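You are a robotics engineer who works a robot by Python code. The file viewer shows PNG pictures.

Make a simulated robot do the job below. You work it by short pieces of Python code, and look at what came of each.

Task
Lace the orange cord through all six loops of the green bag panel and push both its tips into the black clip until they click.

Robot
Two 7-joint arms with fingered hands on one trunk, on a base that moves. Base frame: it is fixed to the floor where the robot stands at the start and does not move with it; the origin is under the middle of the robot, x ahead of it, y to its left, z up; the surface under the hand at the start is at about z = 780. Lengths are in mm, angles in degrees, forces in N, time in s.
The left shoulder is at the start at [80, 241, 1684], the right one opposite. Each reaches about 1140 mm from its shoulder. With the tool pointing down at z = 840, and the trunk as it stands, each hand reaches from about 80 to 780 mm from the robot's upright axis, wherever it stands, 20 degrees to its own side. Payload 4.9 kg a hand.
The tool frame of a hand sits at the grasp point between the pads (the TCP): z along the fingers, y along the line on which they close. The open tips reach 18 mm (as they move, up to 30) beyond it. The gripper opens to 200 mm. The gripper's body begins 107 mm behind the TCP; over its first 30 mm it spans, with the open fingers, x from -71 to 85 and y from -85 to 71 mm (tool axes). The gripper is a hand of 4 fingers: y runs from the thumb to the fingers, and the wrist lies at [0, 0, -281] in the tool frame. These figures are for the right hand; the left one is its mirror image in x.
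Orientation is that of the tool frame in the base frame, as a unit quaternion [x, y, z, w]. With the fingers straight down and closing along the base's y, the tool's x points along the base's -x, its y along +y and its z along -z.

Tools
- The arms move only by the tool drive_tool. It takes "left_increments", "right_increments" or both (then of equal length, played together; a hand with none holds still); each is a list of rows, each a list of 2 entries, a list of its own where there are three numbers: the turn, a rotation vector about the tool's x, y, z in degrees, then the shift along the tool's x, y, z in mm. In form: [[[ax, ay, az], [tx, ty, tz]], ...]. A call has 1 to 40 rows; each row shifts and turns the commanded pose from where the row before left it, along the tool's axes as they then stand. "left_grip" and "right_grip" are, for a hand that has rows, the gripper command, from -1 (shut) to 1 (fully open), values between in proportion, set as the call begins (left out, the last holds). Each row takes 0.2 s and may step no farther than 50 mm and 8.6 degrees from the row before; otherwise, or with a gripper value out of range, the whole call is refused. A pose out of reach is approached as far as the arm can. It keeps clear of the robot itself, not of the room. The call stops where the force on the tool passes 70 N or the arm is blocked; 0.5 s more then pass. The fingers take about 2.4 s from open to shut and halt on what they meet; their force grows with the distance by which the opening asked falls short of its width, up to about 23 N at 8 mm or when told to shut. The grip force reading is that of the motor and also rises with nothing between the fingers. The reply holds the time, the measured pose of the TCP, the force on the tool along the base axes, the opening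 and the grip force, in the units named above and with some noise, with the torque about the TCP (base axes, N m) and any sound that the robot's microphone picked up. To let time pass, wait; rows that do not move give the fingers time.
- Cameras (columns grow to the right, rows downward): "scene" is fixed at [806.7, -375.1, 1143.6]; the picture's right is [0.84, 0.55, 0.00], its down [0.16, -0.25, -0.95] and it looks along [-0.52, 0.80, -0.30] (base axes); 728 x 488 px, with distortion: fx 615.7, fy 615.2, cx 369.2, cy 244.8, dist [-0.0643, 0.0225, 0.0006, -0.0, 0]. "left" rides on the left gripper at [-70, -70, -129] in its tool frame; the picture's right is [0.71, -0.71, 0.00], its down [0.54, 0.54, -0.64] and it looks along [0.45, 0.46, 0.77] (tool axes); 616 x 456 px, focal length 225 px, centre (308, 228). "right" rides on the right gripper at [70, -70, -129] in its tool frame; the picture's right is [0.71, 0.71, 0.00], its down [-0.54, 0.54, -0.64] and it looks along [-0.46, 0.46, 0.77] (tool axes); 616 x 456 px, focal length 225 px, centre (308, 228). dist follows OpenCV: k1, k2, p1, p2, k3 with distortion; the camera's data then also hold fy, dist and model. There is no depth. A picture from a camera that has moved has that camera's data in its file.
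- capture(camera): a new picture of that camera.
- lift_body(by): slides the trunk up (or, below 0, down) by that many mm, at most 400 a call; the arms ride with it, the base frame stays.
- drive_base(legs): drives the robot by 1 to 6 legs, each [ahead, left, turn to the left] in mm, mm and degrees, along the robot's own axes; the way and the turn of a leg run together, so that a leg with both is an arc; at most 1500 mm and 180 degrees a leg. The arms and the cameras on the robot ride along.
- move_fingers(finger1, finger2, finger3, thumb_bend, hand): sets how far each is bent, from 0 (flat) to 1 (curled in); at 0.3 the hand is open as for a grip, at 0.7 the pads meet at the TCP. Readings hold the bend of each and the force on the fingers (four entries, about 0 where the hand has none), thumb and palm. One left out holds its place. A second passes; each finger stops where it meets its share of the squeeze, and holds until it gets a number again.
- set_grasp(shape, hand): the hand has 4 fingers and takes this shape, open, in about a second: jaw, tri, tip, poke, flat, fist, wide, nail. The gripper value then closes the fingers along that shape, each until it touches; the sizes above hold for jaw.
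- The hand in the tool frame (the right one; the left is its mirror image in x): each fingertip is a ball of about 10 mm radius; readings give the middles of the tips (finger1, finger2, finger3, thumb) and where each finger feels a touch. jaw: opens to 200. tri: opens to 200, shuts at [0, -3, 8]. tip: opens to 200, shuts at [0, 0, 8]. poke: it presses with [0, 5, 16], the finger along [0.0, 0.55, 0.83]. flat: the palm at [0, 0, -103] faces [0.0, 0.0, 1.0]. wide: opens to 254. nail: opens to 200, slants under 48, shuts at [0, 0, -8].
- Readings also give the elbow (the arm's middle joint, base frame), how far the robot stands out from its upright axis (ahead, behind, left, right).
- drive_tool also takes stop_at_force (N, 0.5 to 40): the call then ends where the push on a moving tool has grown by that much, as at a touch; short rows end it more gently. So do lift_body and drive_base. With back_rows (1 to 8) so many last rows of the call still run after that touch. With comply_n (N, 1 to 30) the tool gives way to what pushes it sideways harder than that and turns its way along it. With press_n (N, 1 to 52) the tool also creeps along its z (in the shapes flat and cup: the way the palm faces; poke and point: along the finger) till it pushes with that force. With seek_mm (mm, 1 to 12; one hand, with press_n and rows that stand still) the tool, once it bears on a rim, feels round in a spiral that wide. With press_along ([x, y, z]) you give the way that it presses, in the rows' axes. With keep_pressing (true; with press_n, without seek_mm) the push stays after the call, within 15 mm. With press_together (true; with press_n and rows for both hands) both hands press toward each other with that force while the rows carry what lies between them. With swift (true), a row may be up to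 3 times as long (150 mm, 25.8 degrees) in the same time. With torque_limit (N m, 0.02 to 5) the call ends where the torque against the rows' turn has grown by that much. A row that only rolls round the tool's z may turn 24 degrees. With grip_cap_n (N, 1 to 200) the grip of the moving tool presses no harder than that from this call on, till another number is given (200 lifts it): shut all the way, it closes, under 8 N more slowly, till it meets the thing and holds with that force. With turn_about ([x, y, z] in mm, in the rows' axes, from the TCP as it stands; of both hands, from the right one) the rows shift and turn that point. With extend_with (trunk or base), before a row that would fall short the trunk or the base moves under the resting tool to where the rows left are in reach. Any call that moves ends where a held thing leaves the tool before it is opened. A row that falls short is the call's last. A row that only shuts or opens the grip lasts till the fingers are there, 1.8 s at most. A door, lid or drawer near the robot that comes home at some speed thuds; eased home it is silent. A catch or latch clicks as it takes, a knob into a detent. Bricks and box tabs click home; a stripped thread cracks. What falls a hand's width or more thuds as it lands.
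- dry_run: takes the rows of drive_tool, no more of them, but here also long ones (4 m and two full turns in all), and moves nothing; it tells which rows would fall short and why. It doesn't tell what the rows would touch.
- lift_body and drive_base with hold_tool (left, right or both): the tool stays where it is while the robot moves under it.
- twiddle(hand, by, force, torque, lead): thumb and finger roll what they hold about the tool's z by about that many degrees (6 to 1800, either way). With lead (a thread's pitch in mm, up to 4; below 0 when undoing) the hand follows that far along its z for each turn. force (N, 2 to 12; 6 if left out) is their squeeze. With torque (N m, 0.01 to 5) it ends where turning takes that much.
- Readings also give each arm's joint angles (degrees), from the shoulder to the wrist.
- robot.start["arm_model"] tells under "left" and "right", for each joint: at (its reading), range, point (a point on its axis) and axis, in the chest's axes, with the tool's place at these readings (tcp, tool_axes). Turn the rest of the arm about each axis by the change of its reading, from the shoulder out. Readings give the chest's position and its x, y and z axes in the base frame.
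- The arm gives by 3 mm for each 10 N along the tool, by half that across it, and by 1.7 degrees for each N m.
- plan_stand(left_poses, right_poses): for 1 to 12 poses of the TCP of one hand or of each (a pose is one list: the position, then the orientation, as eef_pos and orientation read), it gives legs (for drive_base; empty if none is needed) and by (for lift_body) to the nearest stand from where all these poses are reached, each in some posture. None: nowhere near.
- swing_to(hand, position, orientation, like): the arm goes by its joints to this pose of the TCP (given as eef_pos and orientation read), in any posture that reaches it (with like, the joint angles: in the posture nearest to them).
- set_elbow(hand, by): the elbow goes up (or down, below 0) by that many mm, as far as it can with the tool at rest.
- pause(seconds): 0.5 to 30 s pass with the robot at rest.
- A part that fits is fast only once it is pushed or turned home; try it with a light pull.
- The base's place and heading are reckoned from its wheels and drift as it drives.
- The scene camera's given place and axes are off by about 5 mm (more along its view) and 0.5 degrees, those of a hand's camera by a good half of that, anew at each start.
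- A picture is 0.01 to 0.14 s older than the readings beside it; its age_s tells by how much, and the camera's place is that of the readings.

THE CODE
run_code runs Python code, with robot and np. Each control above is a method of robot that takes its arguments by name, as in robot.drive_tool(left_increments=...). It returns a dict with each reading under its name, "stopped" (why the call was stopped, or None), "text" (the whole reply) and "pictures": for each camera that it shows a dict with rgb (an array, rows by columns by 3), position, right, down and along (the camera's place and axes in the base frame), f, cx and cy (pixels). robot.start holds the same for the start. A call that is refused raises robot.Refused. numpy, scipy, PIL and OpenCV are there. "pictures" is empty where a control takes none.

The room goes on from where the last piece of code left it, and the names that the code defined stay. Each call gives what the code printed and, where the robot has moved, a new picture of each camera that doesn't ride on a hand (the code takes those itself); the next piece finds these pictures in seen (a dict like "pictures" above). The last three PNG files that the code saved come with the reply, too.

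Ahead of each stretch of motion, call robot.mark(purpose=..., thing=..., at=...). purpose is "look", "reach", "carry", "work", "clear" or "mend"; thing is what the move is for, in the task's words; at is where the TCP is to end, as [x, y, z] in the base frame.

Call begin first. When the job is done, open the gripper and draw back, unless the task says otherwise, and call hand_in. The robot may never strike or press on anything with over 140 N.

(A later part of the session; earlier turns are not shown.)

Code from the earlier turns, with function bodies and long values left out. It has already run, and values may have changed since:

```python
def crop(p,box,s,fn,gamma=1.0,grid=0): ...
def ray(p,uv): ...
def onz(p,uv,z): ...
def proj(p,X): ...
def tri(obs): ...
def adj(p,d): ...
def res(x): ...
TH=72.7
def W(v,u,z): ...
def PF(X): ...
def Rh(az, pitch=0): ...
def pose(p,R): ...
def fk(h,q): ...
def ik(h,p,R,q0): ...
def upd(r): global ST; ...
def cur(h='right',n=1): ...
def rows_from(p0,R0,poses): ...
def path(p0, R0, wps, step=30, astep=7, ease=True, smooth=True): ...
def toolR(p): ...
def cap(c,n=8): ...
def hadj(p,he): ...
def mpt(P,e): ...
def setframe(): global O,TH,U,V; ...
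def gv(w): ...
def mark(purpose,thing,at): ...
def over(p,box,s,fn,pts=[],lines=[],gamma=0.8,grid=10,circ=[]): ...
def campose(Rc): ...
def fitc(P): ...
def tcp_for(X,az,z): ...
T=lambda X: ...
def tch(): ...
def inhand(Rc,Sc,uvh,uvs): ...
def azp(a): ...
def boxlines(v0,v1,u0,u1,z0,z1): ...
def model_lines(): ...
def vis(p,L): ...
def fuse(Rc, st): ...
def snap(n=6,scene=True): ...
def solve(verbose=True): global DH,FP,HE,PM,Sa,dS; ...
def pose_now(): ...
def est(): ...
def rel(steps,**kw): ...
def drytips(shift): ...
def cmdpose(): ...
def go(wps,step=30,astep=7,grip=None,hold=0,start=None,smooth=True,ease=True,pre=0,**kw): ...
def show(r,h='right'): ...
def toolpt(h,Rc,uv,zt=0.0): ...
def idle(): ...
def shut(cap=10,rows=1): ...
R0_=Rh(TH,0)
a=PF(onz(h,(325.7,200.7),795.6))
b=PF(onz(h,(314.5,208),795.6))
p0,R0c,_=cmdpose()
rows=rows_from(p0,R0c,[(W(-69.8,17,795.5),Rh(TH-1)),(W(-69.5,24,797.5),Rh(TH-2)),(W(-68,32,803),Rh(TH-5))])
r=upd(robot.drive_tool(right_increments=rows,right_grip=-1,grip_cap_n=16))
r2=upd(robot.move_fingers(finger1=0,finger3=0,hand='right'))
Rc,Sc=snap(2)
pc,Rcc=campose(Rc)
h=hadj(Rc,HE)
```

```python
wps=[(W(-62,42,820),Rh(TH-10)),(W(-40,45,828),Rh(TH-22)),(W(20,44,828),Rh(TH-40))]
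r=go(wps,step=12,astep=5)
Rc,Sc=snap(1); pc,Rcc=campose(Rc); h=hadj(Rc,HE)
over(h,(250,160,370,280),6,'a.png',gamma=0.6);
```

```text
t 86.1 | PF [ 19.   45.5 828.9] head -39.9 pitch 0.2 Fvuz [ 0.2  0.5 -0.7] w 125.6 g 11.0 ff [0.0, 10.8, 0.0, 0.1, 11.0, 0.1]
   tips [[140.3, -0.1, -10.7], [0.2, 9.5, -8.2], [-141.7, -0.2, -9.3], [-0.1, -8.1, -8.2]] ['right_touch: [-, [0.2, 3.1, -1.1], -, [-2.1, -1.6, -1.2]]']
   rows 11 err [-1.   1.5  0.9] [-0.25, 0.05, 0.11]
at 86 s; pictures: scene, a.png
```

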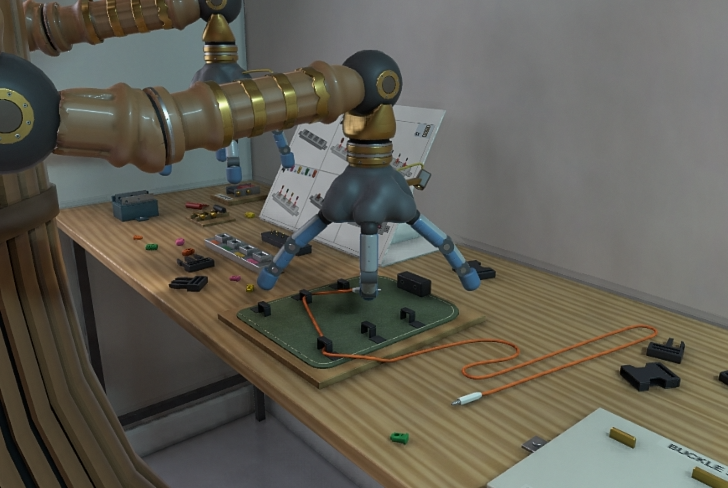

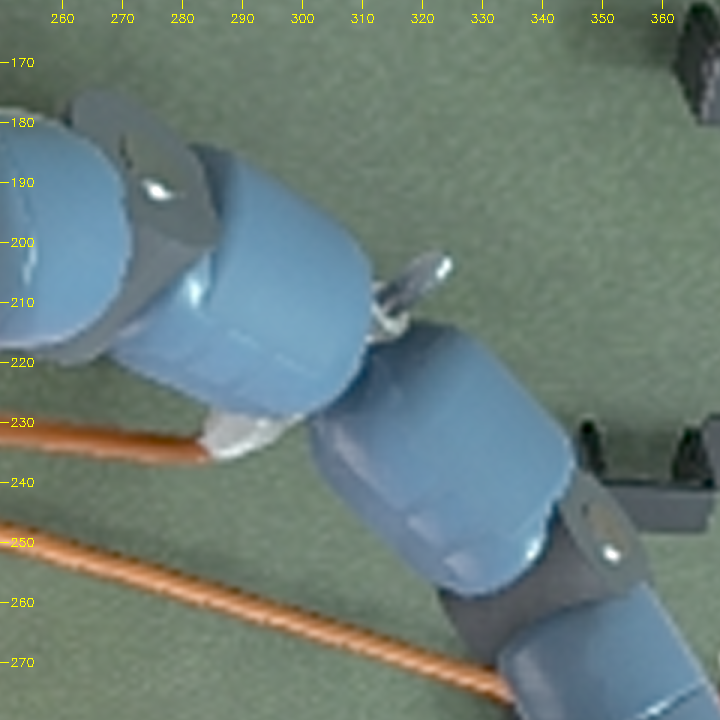

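```python
Rg=Rh(TH-4,2.5)
wps=[(W(70,42,826),Rh(TH-40)),(W(112,40,824),Rh(TH-28,1)),(W(90,38,820),Rh(TH-12,2)),(W(70.5,41,806),Rg)]
r=go(wps,step=13,astep=5)
Rc,Sc=snap(2); pc,Rcc=campose(Rc); print(PF(pc)); h=hadj(Rc,HE)
over(h,(250,130,400,280),7,'a.png',pts=[W(71.7,65.2,798.5),W(71.7,74.2,798.5)],lines=vis(h,model_lines()),gamma=0.6)
crop(Sc,(240,240,500,400),6,'b.png',0.7,10);
```

```text
t 89.4 | PF [ 70.3  39.9 805.8] head -4.0 pitch 2.5 Fvuz [0.2 0.4 0.6] w 125.6 g 11.2 ff [0.0, 11.1, 0.1, 0.0, 11.3, 0.0]
   tips [[140.3, -0.1, -10.7], [0.2, 9.5, -8.2], [-141.7, -0.2, -9.3], [-0.1, -8.1, -8.2]] ['right_touch: [-, [-0.2, 3.4, -0.9], -, [0.1, -2.8, -1.8]]']
   rows 14 err [-0.2 -1.1 -0.2] [-0.06, -0.05, -0.01]
[ 70.5  40.  805.9]
at 89 s; pictures: scene, a.png, b.png
```

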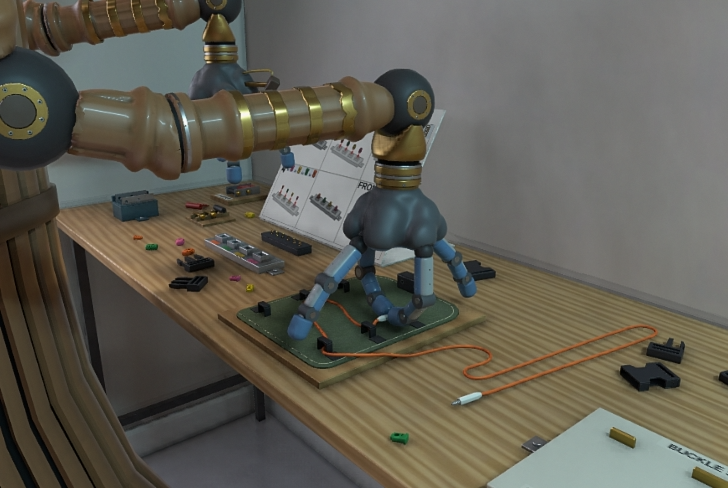

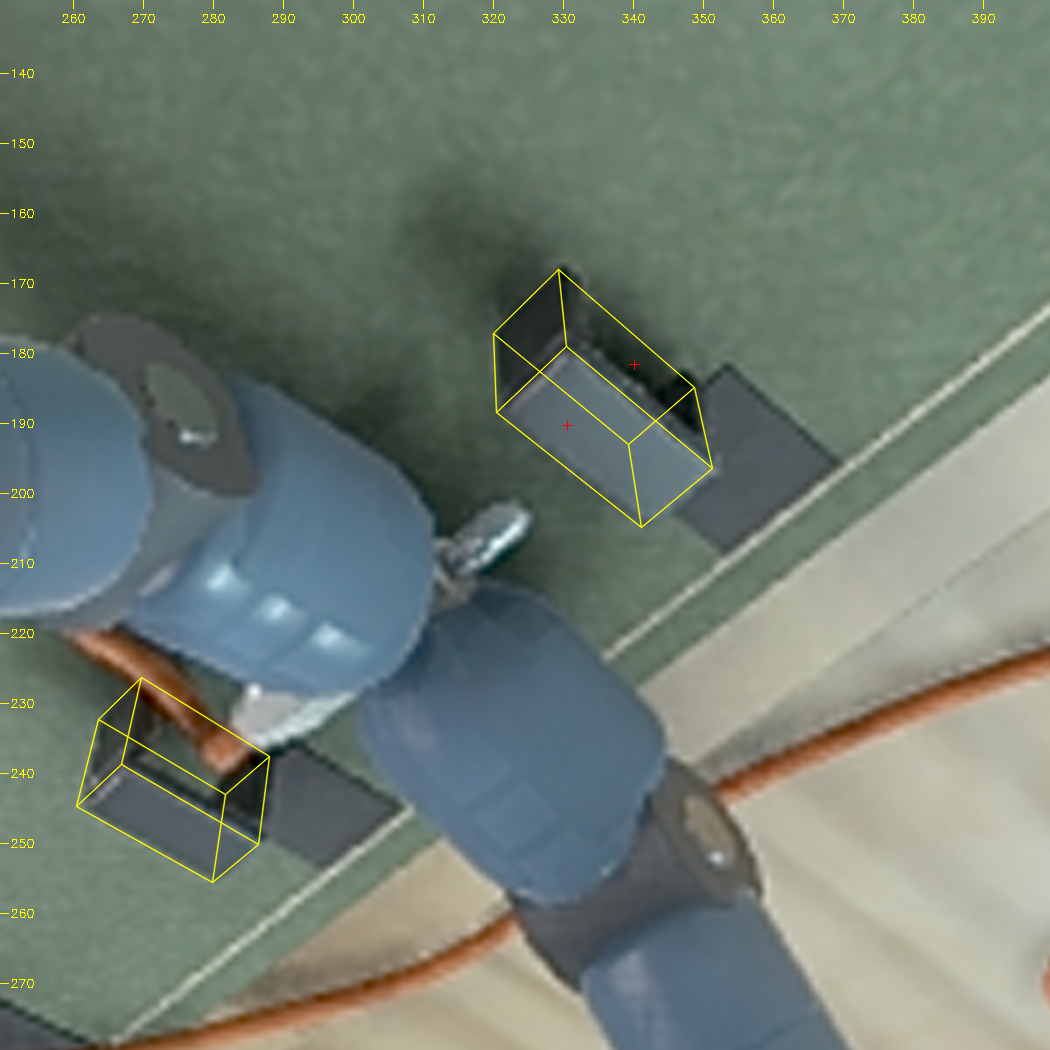

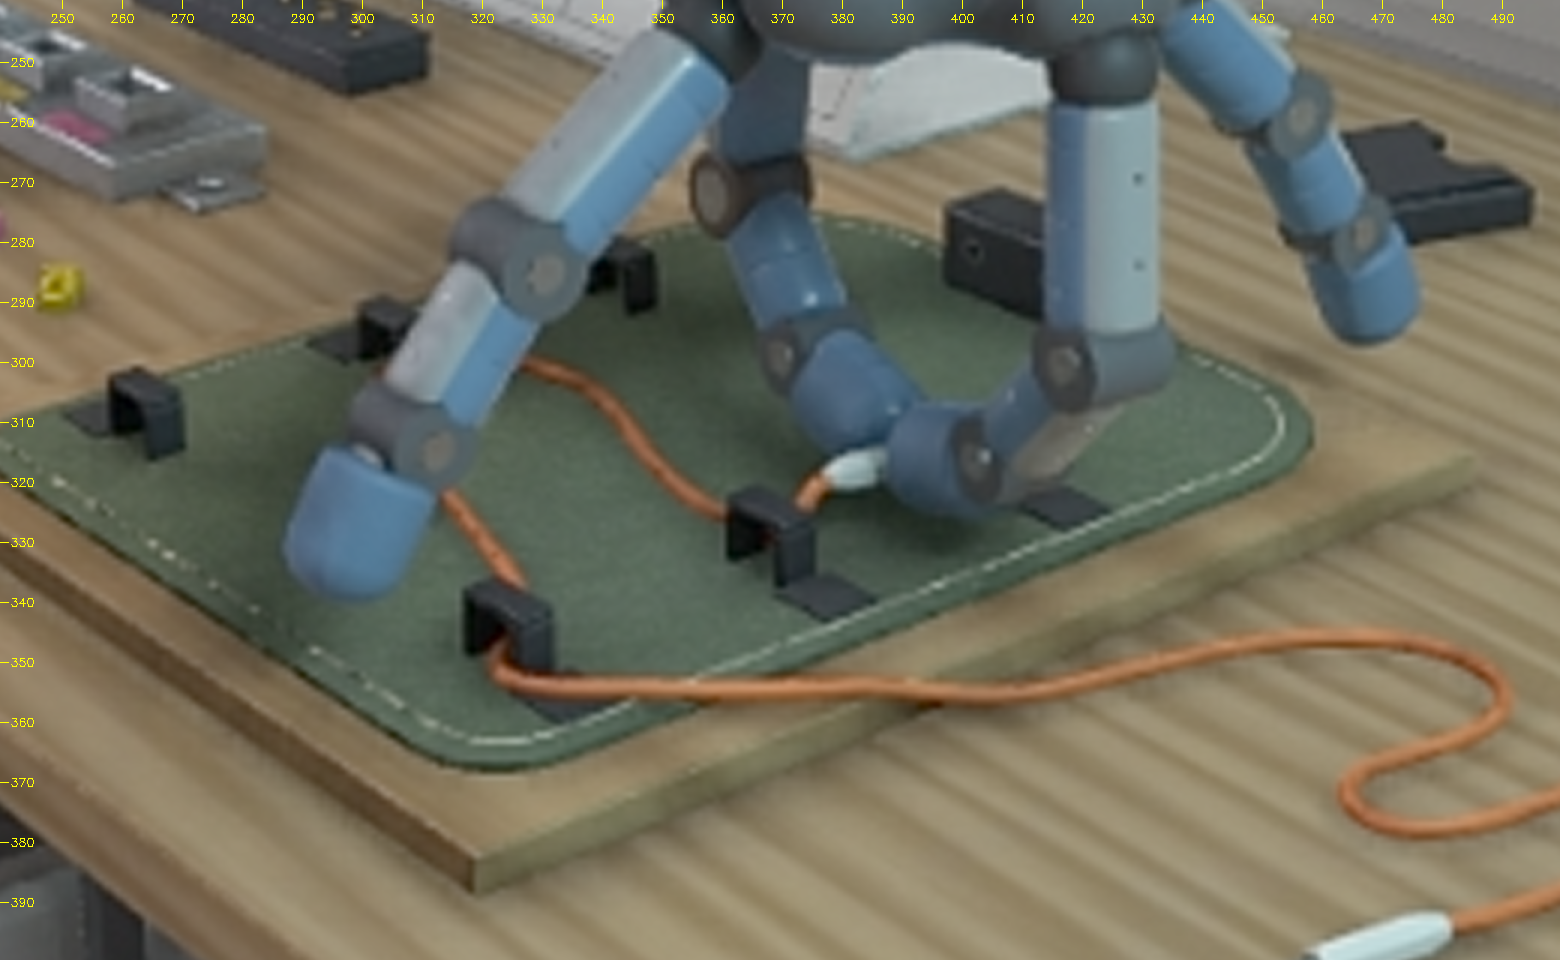

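```python
mark('carry','first tip of the orange cord, into the third right loop',W(70.6,55.3,797.3))
r=go([(W(70.4,47,799),Rg),(W(70.6,55.3,797.3),Rg)],step=5,stop_at_force=4)
r=go([],hold=1,grip=gv(12))
Rc,Sc=snap(2); pc,Rcc=campose(Rc); print(PF(pc)); h=hadj(Rc,HE)
over(h,(250,160,370,280),8,'a.png',pts=[W(71.7,65.2,796),W(71.7,74.2,796)],gamma=0.6)
crop(Sc,(330,270,460,360),10,'b.png',0.7,10);
```

```text
t 90.8 | PF [ 71.5  54.8 796.8] head -4.0 pitch 2.5 Fvuz [ 0.4 -0.8  0.7] w 125.6 g 12.0 ff [0.0, 11.1, 0.0, 0.0, 11.9, 0.0]
   tips [[140.3, -0.1, -10.7], [0.2, 9.5, -8.2], [-141.7, -0.2, -9.3], [-0.1, -8.1, -8.2]] ['right_touch: [-, [0.0, 3.7, -0.5], -, [0.4, -2.6, -2.2]]']
   rows 5 err [ 0.9 -0.5 -0.5] [0.03, 0.02, -0.01]
t 92.3 | PF [ 71.5  55.1 796.9] head -4.0 pitch 2.4 Fvuz [ 0.2 -0.3  0.1] w 12.0 g 0.1 ff [0.0, 0.0, 0.0, 0.1, 0.0, 0.1]
   tips [[142.5, 0.2, -11.2], [0.1, 15.1, -8.0], [-145.0, 0.1, -13.4], [-0.7, -15.8, -7.4]] []
[ 71.5  55.1 797.1]
at 92 s; pictures: scene, a.png, b.png
```

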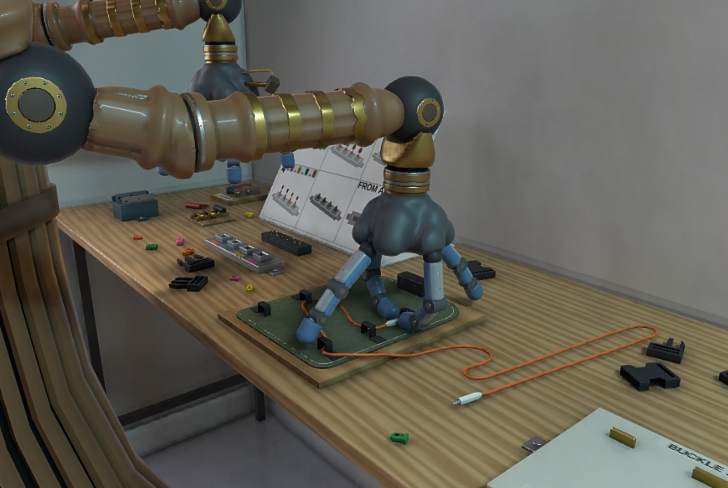

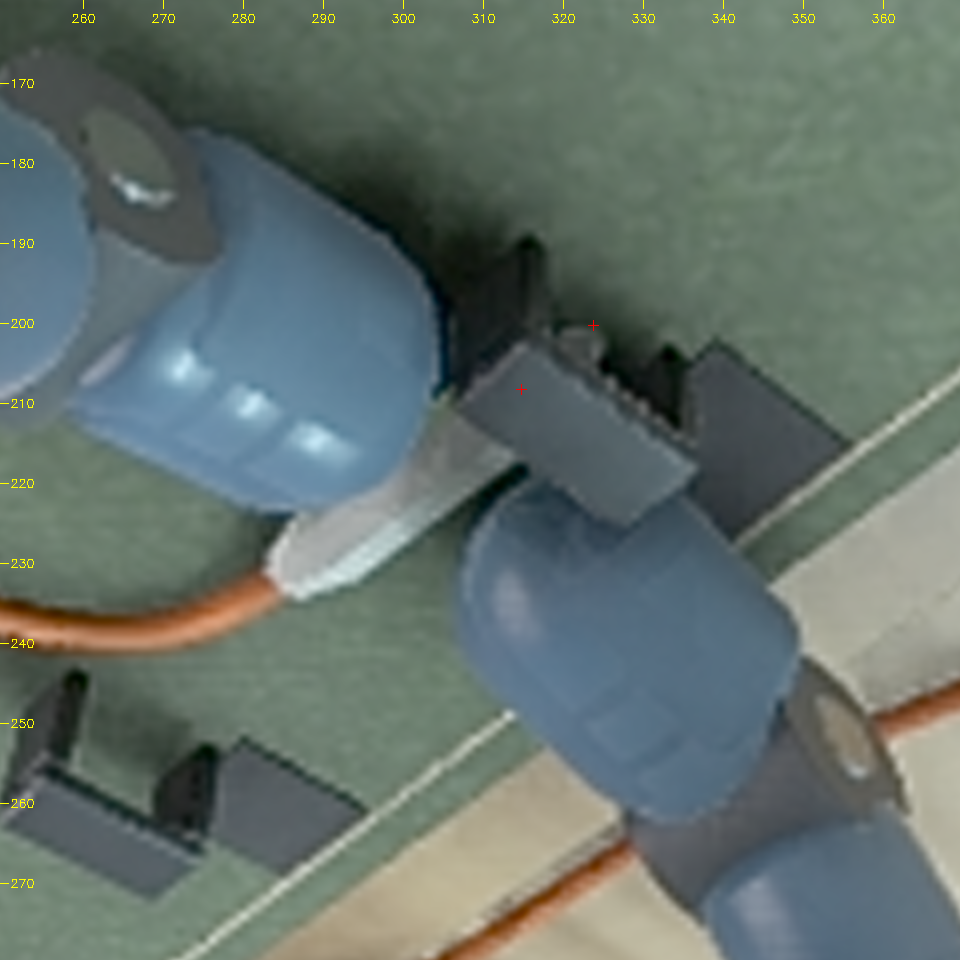

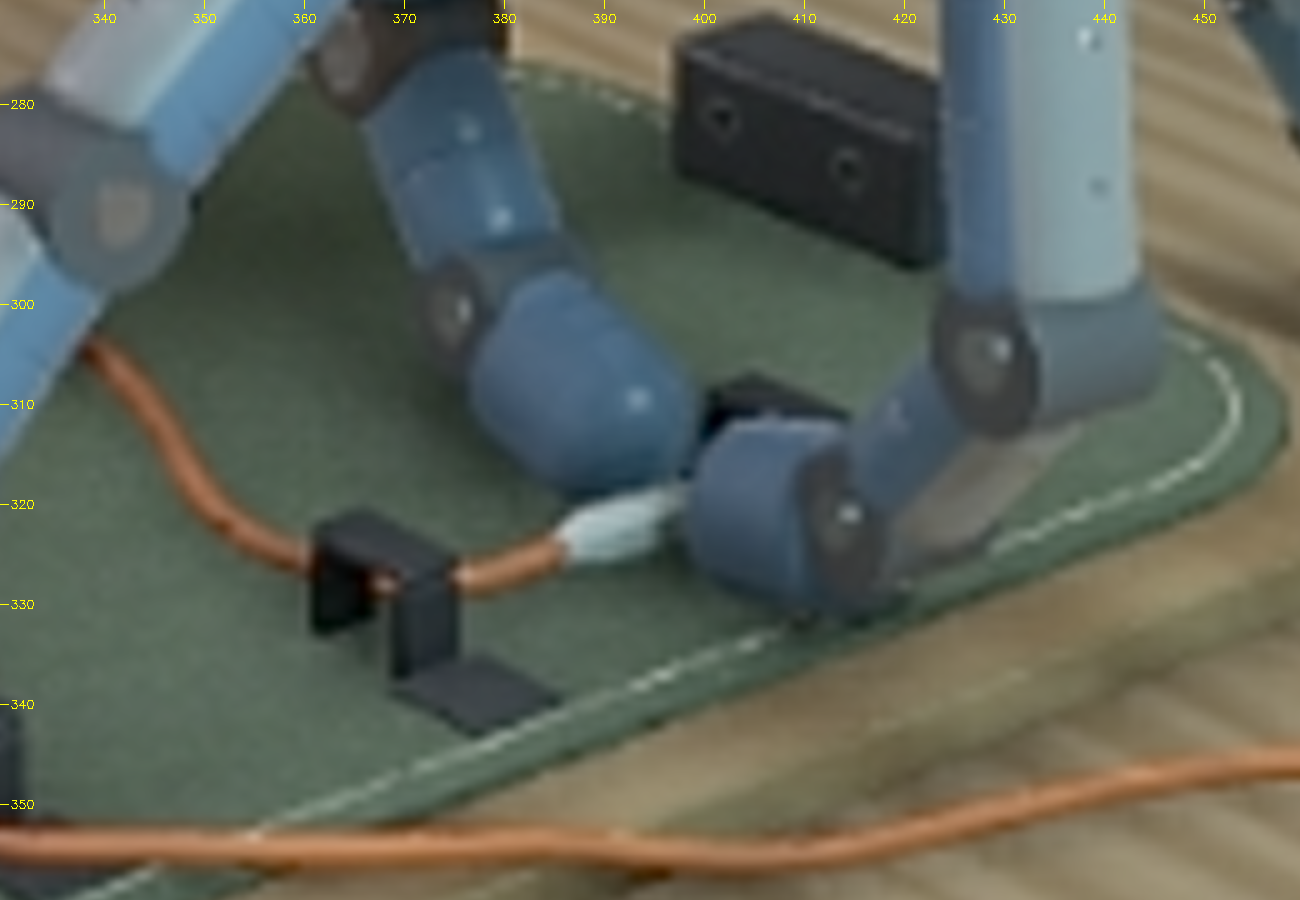

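```python
a=PF(onz(h,(284,232.3),795.6)); print(a,PF(onz(h,(277,236),795)))
mark('reach','orange cord, just behind its first tip',W(a[0]-0.8,a[1]-6,796.3))
Rg=Rh(TH-4,0)
r=go([(W(a[0]+0.6,a[1]+8,797.8),Rh(TH-4,1)),(W(a[0]-0.8,a[1]-6,796.3),Rg)],step=10)
shut(10,1)
mark('work','first tip of the orange cord, through the third right loop',W(71.5,55.5,798.3))
r=go([(W(a[0]-0.3,a[1]-5.5,799),Rg)],step=4)
Rc,Sc=snap(1); pc,Rcc=campose(Rc); print(PF(pc)); h=hadj(Rc,HE)
over(h,(260,150,380,270),8,'a.png',pts=[W(71.7,65.2,796),W(71.7,74.2,796)],gamma=0.6);
```

```text
[ 69.8  32.3 795.6] [ 68.4  25.  795. ]
t 93.4 | PF [ 68.9  27.2 795.8] head -3.9 pitch 0.1 Fvuz [ 0.3 -0.9 -0.9] w 12.0 g 0.0 ff [0.1, 0.1, 0.0, 0.0, 0.0, 0.1]
   tips [[145.4, 0.2, -13.3], [0.1, 15.1, -8.0], [-145.9, -0.4, -12.1], [-0.7, -15.8, -7.4]] []
   rows 4 err [-0.1  0.9 -0.5] [-0.09, -0.06, 0.15]
t 94.5 | PF [ 68.9  27.5 795.7] head -3.9 pitch 0.2 Fvuz [-0.   0.1 -0. ] w 0.0 g 7.5 ff [0.0, 0.1, 0.0, 0.1, 0.1, 0.1]
   tips [[140.0, 0.0, -7.1], [0.2, 6.7, -8.3], [-140.3, -0.7, -9.6], [0.5, -7.9, -8.5]]
t 95.8 | PF [ 68.9  27.5 795.7] head -3.9 pitch 0.1 Fvuz [0.1 0.3 1.1] w 123.2 g 0.2 ff [0.1, 0.0, 0.1, 0.0, 0.1, 0.0]
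   tips [[138.0, 0.6, -5.6], [-0.1, 6.9, -6.5], [-139.5, -0.3, -8.1], [0.5, -7.9, -8.5]] []
t 96.6 | PF [ 68.4  26.9 798.6] head -4.0 pitch 0.1 Fvuz [ 0.3  0.2 -0.4] w 123.5 g 0.0 ff [0.1, 0.0, 0.1, 0.1, 0.0, 0.0]
   tips [[138.0, 0.6, -5.6], [-0.1, 6.9, -6.5], [-139.5, -0.3, -8.1], [0.5, -7.9, -8.5]] []
   rows 1 err [-1.1  0.1 -0.4] [0.06, 0.32, -0.01]
[ 69.3  26.5 799.1]
at 98 s; pictures: scene, a.png
```

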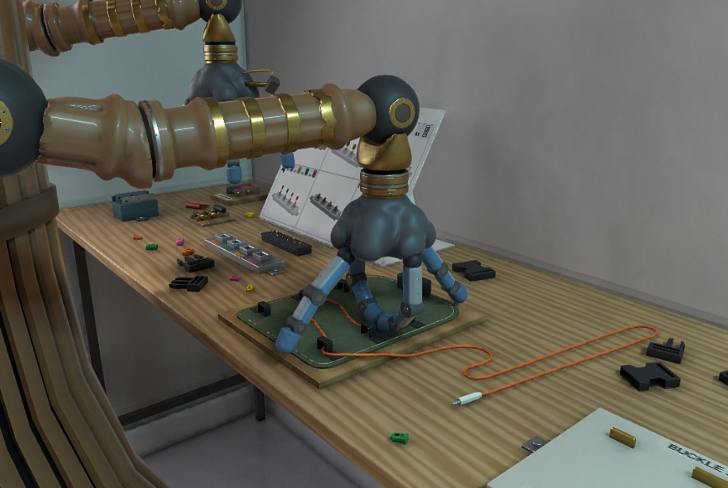

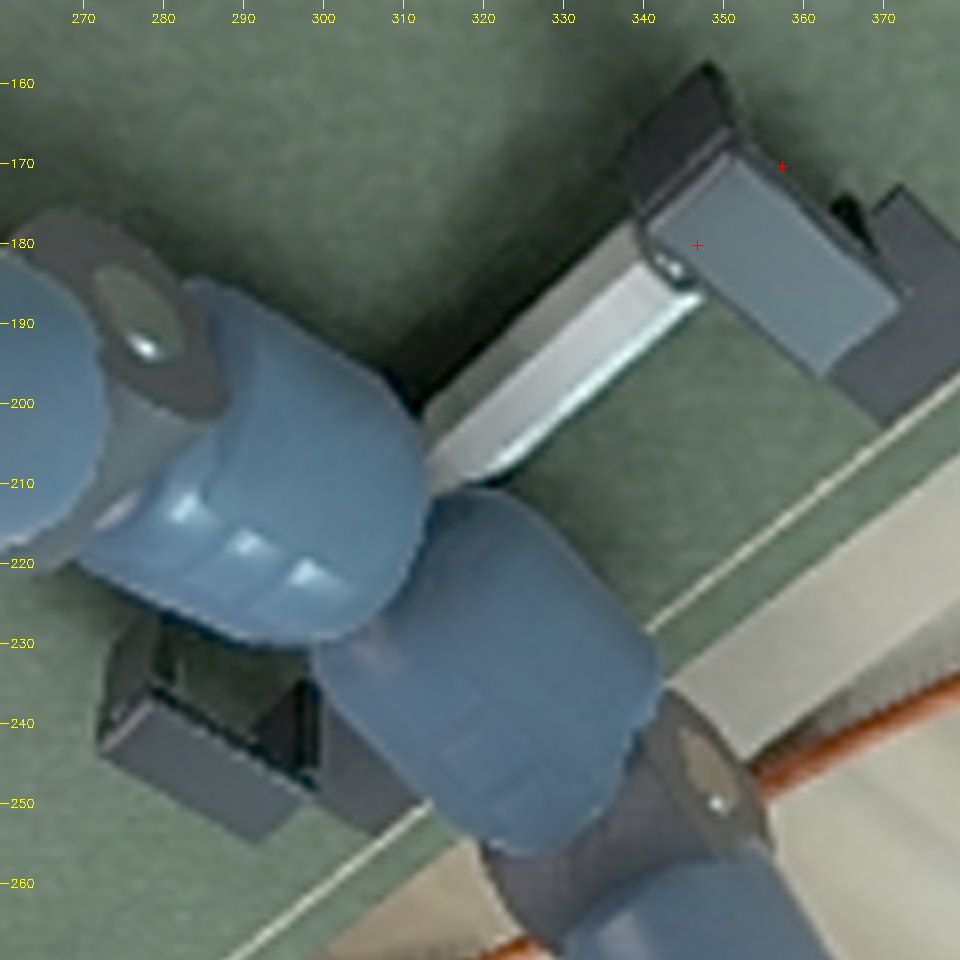

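```python
r=go([(W(71,55.3,798.4),Rh(TH-5,2))],step=5,stop_at_force=3)
Rc,Sc=snap(1); pc,Rcc=campose(Rc); print(PF(pc)); h=hadj(Rc,HE)
over(h,(260,150,380,270),8,'a.png',pts=[W(71.7,65.2,796),W(71.7,74.2,796)],gamma=0.6);
```

```text
t 102.8 | PF [ 70.7  56.1 796.9] head -5.1 pitch 1.7 Fvuz [ 0.2 -1.6  0.6] w 125.0 g 0.1 ff [0.0, 0.0, 0.1, 0.1, 1.3, 0.0]
   tips [[139.8, -0.5, -10.0], [-0.4, 7.3, -8.1], [-143.3, -0.3, -12.0], [0.5, -7.9, -8.5]] ['right_touch: [-, -, -, [8.9, -8.1, -7.9]]']
   rows 7 err [-0.3  0.8 -1.5] [0.26, -0.03, -0.09]
[ 71.   55.2 796.6]
at 104 s; pictures: scene, a.png
```

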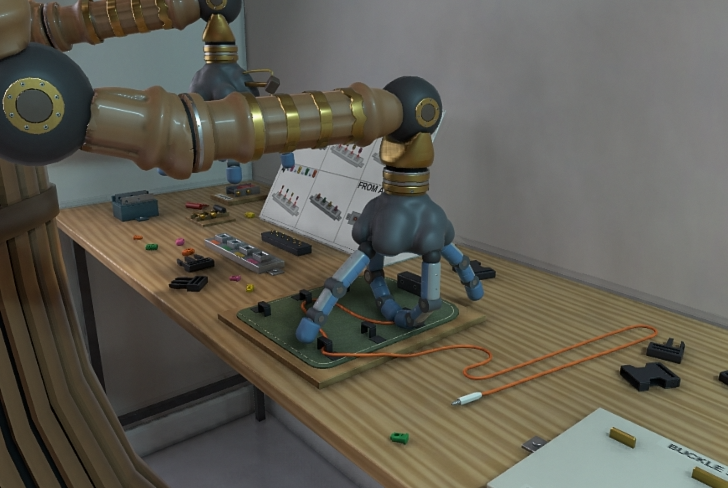

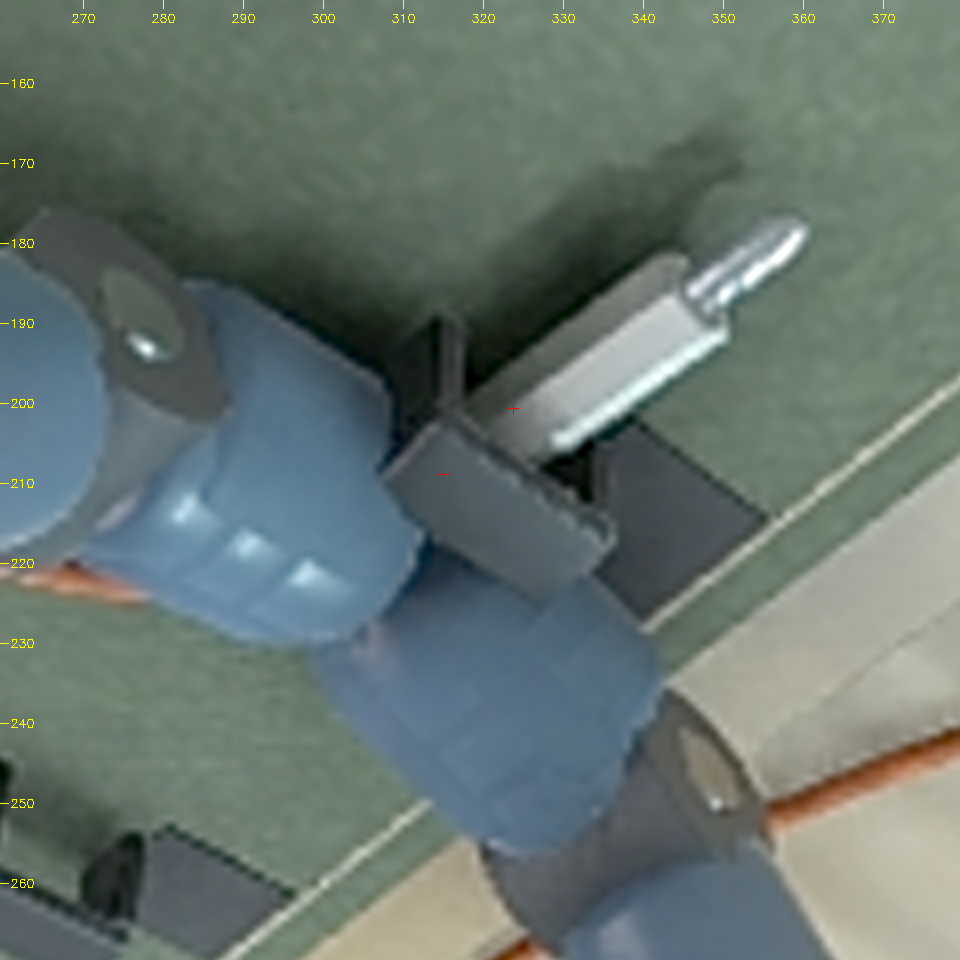

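```python
mark('reach','first tip of the orange cord, beyond the third right loop',W(73,84.5,794.8))
Rg=Rh(TH-9,2.5)
r=go([(W(71,54.5,810),Rh(TH-6,2)),(W(71.7,69,814),Rh(TH-8,2.5)),(W(72.5,83,811),Rg),(W(73,85.5,802),Rg)],step=9,grip=gv(14),pre=2)
Rc,Sc=snap(2); pc,Rcc=campose(Rc); print(PF(pc)); h=hadj(Rc,HE)
over(h,(250,160,370,280),8,'a.png',pts=[W(71.7,65.2,796),W(71.7,74.2,796),np.r_[pc[:2],796]],gamma=0.6)
over(h,(0,0,616,456),2,'b.png',gamma=0.6,grid=50);
```

```text
t 106.7 | PF [ 72.5  85.2 802.9] head -8.8 pitch 2.6 Fvuz [ 0.2 -0.3  0.1] w 15.2 g 0.1 ff [0.0, 0.0, 0.0, 0.0, 0.0, 0.1]
   tips [[146.0, 0.3, -14.7], [0.5, 16.9, -8.1], [-146.1, 0.6, -13.1], [-0.4, -17.2, -8.5]] []
   rows 9 err [-0.5 -0.3  0.9] [-0.07, 0.02, 0.19]
[ 72.9  84.7 802.6]
at 107 s; pictures: scene, a.png, b.png
```

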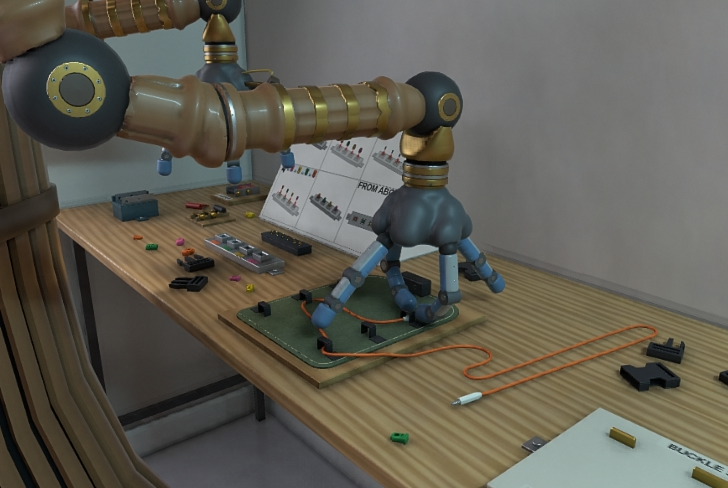

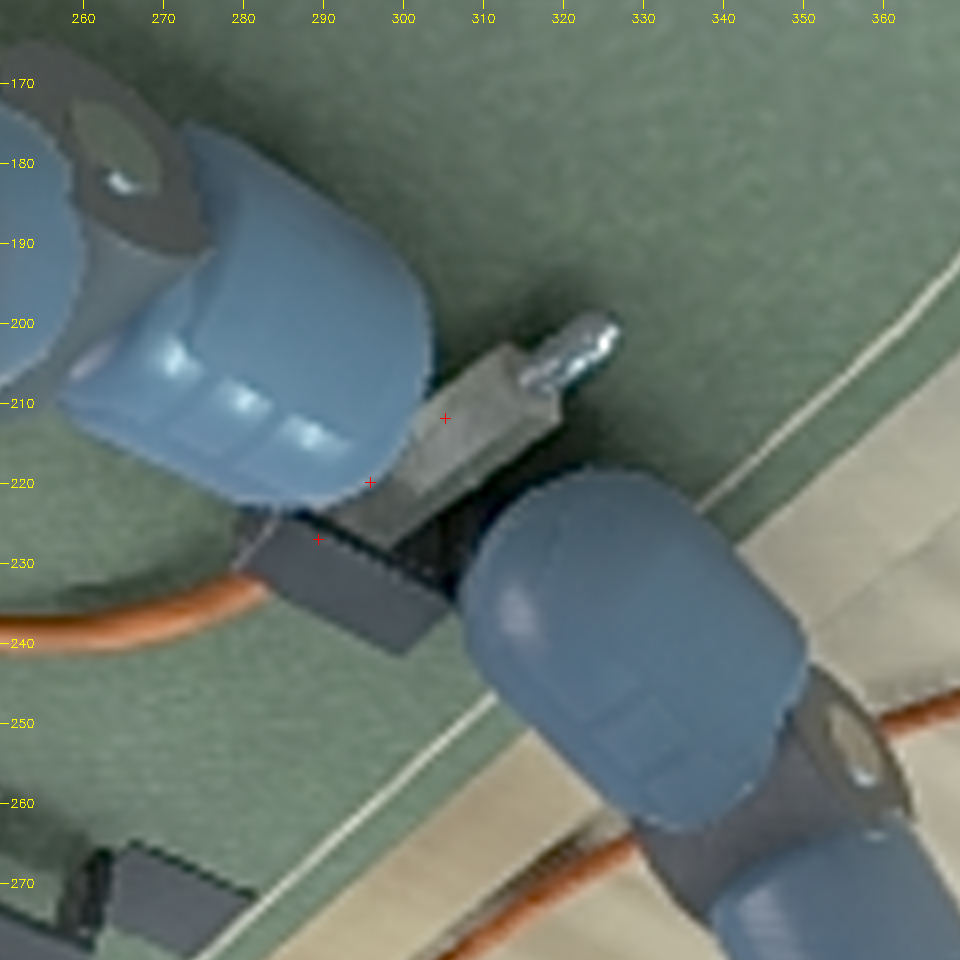

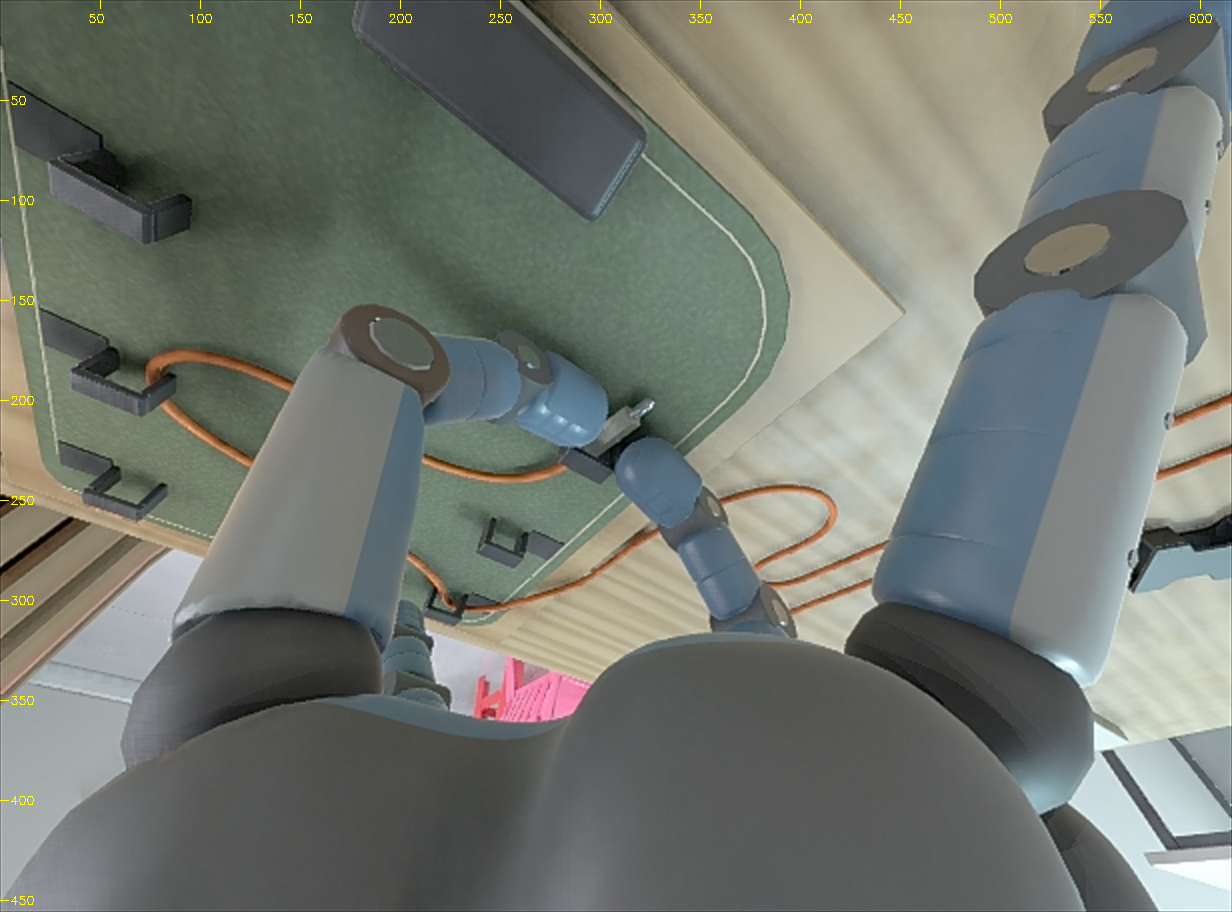

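```python
a=PF(onz(h,(326.5,200.2),795.6)); b=PF(onz(h,(315,207.8),795.6)); print(a,b)
r=go([(W(74.8,85,794.9),Rg)],step=4)
shut(12,3)
wps=[(W(76,98,799),Rh(TH-8,2.5)),(W(66,116,807),Rh(TH+2,2.5)),(W(40,124,807),Rh(TH+12,2.5)),(W(42,112,797.3),Rh(TH+12,2.5))]
Rc,Sc=snap(1); pc,Rcc=campose(Rc); print(PF(pc)); h=hadj(Rc,HE)
over(h,(250,160,370,280),7,'a.png',gamma=0.6);
```

```text
[ 79.  101.9 795.6] [ 76.6  91.7 795.6]
t 107.7 | PF [ 74.5  86.1 795.4] head -8.8 pitch 2.6 Fvuz [-0.1  0.1  0.6] w 15.3 g 0.1 ff [0.0, 0.6, 0.1, 0.0, 0.0, 0.0]
   tips [[146.0, 0.3, -14.7], [0.5, 16.9, -8.1], [-146.1, 0.6, -13.1], [-0.4, -17.2, -8.5]] ['right_touch: [-, [-4.5, 10.6, 0.7], -, -]']
   rows 3 err [-0.3  1.1  0.5] [-0.07, 0.02, 0.19]
t 109.0 | PF [ 74.6  86.2 795.5] head -8.7 pitch 2.6 Fvuz [0.5 0.2 1.3] w 0.3 g 8.0 ff [0.1, 5.6, 0.0, 0.0, 5.0, 0.0]
   tips [[135.8, 0.5, -6.0], [0.4, 9.2, -8.3], [-137.0, 0.5, -5.6], [-0.2, -8.7, -7.5]]
t 109.9 | PF [ 74.6  86.2 795.6] head -8.8 pitch 2.6 Fvuz [0.4 0.2 1.2] w 123.8 g 8.0 ff [0.0, 7.7, 0.0, 0.0, 7.5, 0.1]
   tips [[138.8, 0.0, -8.4], [0.4, 9.2, -8.3], [-138.9, 0.0, -7.8], [-0.2, -8.7, -7.5]] ['right_touch: [-, [-3.4, 2.4, -1.5], -, [-2.1, -2.4, -0.7]]']
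[ 75.8  85.1 795.1]
at 110 s; pictures: scene, a.png
```

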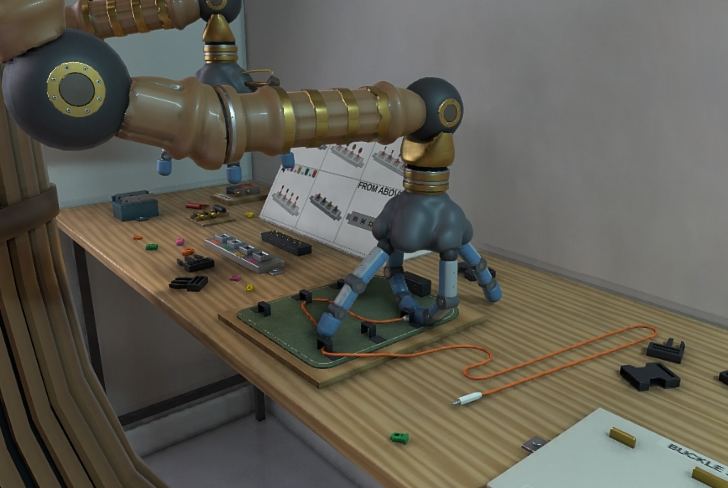

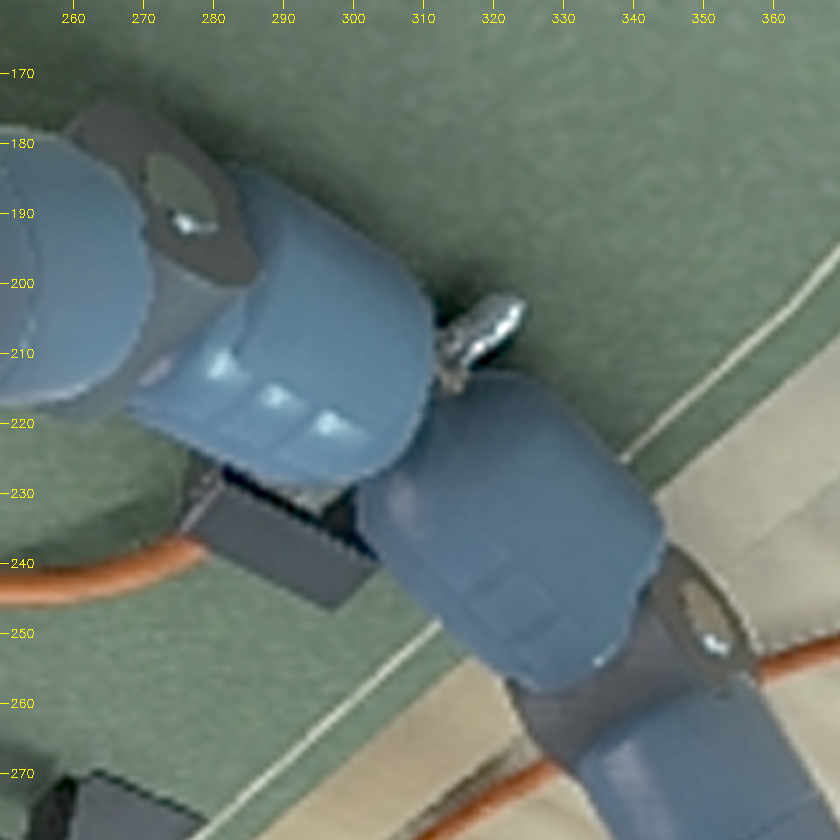

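```python
wps=[(W(76,98,798.5),Rh(TH-8,2.5)),(W(66,112,803),Rh(TH+2,2.5)),(W(50,118,802),Rh(TH+10,2.5)),(W(43,118,797),Rh(TH+12,2.5))]
mark('carry','first tip of the orange cord, laid before the black clip',wps[-1][0])
r=go(wps,step=8,astep=4)
r=go([],hold=1,grip=gv(16))
Rc,Sc=snap(2); pc,Rcc=campose(Rc); print(PF(pc)); h=hadj(Rc,HE)
over(h,(200,100,400,300),5,'a.png',gamma=0.6,lines=vis(h,model_lines()));
```

```text
t 112.6 | PF [ 44.7 118.2 796.7] head 11.8 pitch 2.4 Fvuz [-0.3 -0.9  0. ] w 124.2 g 7.5 ff [0.1, 7.6, 0.1, 0.0, 7.3, 0.0]
   tips [[138.8, 0.0, -8.4], [-1.5, 9.0, -7.5], [-139.1, 0.0, -8.5], [-0.2, -8.7, -7.5]] ['right_touch: [-, [-2.4, 2.3, -2.1], -, [0.3, -2.6, -1.2]]']
   rows 9 err [ 1.7  0.2 -0.3] [0.06, -0.12, -0.17]
t 114.1 | PF [ 44.9 118.1 796.8] head 11.8 pitch 2.4 Fvuz [ 0.3 -0.1  0. ] w 15.5 g 0.0 ff [0.1, 0.0, 0.0, 0.1, 0.1, 0.0]
   tips [[144.2, -0.6, -12.5], [-1.1, 17.8, -7.9], [-144.9, -0.7, -12.5], [-0.1, -17.6, -8.0]] []
[ 44.6 117.2 796.7]
at 114 s; pictures: scene, a.png
```

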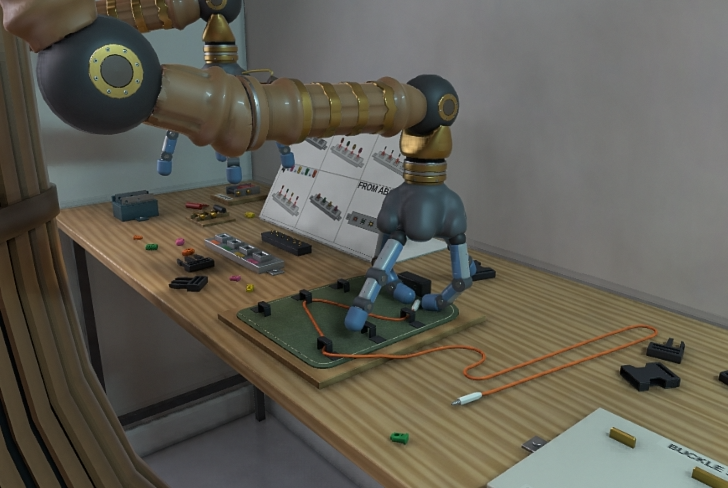

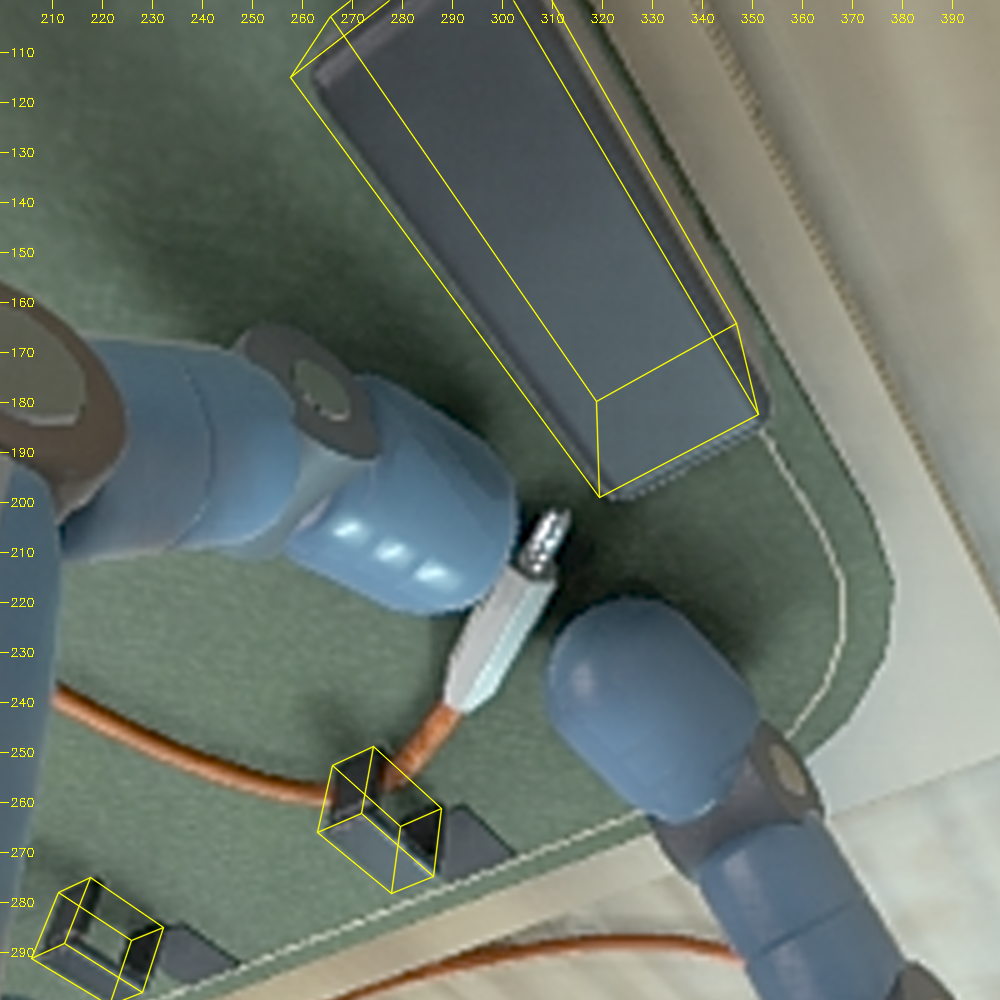

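```python
dB=FP['Bpt']-FP['Bre']; dB[2]=0; dB/=np.linalg.norm(dB); azB=np.degrees(np.arctan2(dB[1],dB[0]))+360; print(azB)
gB=FP['Bpt']-33.5*dB
wps=[(W(47,116,822),Rh(TH+13,2)),(W(80,98,845),Rh(TH+40,0)),(W(170,48,848),Rh(TH+105)),(np.r_[gB[:2]+[-8,6],828],Rh(azB-12)),(np.r_[gB[:2],797],Rh(azB))]
p0,R0c,_=cmdpose(); print(robot.dry_run(right_increments=rows_from(p0,R0c,path(p0,R0c,wps,18,8.2)))['text'])
mark('reach','second tip of the orange cord',np.r_[gB[:2],782])
r=go(wps,step=18,astep=8.2,start=(p0,R0c))
Rc,Sc=snap(2); pc,Rcc=campose(Rc); print(PF(pc)); h=hadj(Rc,HE)
over(h,(250,150,370,270),8,'a.png',pts=[np.r_[pc[:2],782.5]],gamma=0.7)
crop(Sc,(220,240,520,420),5,'b.png',0.7,10);
```

```text
242.6471887265933
every row is in reach
right fingertips at the last pose, as now bent (base frame): [[517.0, 55.0, 810.0], [568.0, 193.0, 804.0], [650.0, 313.0, 809.0], [598.0, 176.0, 804.0]]
t 119.0 | PF [251.8   4.2 796.4] head 170.0 pitch -0.0 Fvuz [ 0.3 -0.2 -0.1] w 15.5 g 0.1 ff [0.0, 0.1, 0.1, 0.0, 0.0, 0.0]
   tips [[146.2, -0.2, -13.0], [-1.1, 17.8, -7.9], [-144.9, -0.7, -12.5], [-0.1, -17.6, -8.0]] []
   rows 22 err [ 2.  -0.8 -0.6] [0.04, 0.16, 0.03]
[251.6   4.  796.7]
at 119 s; pictures: scene, a.png, b.png
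```

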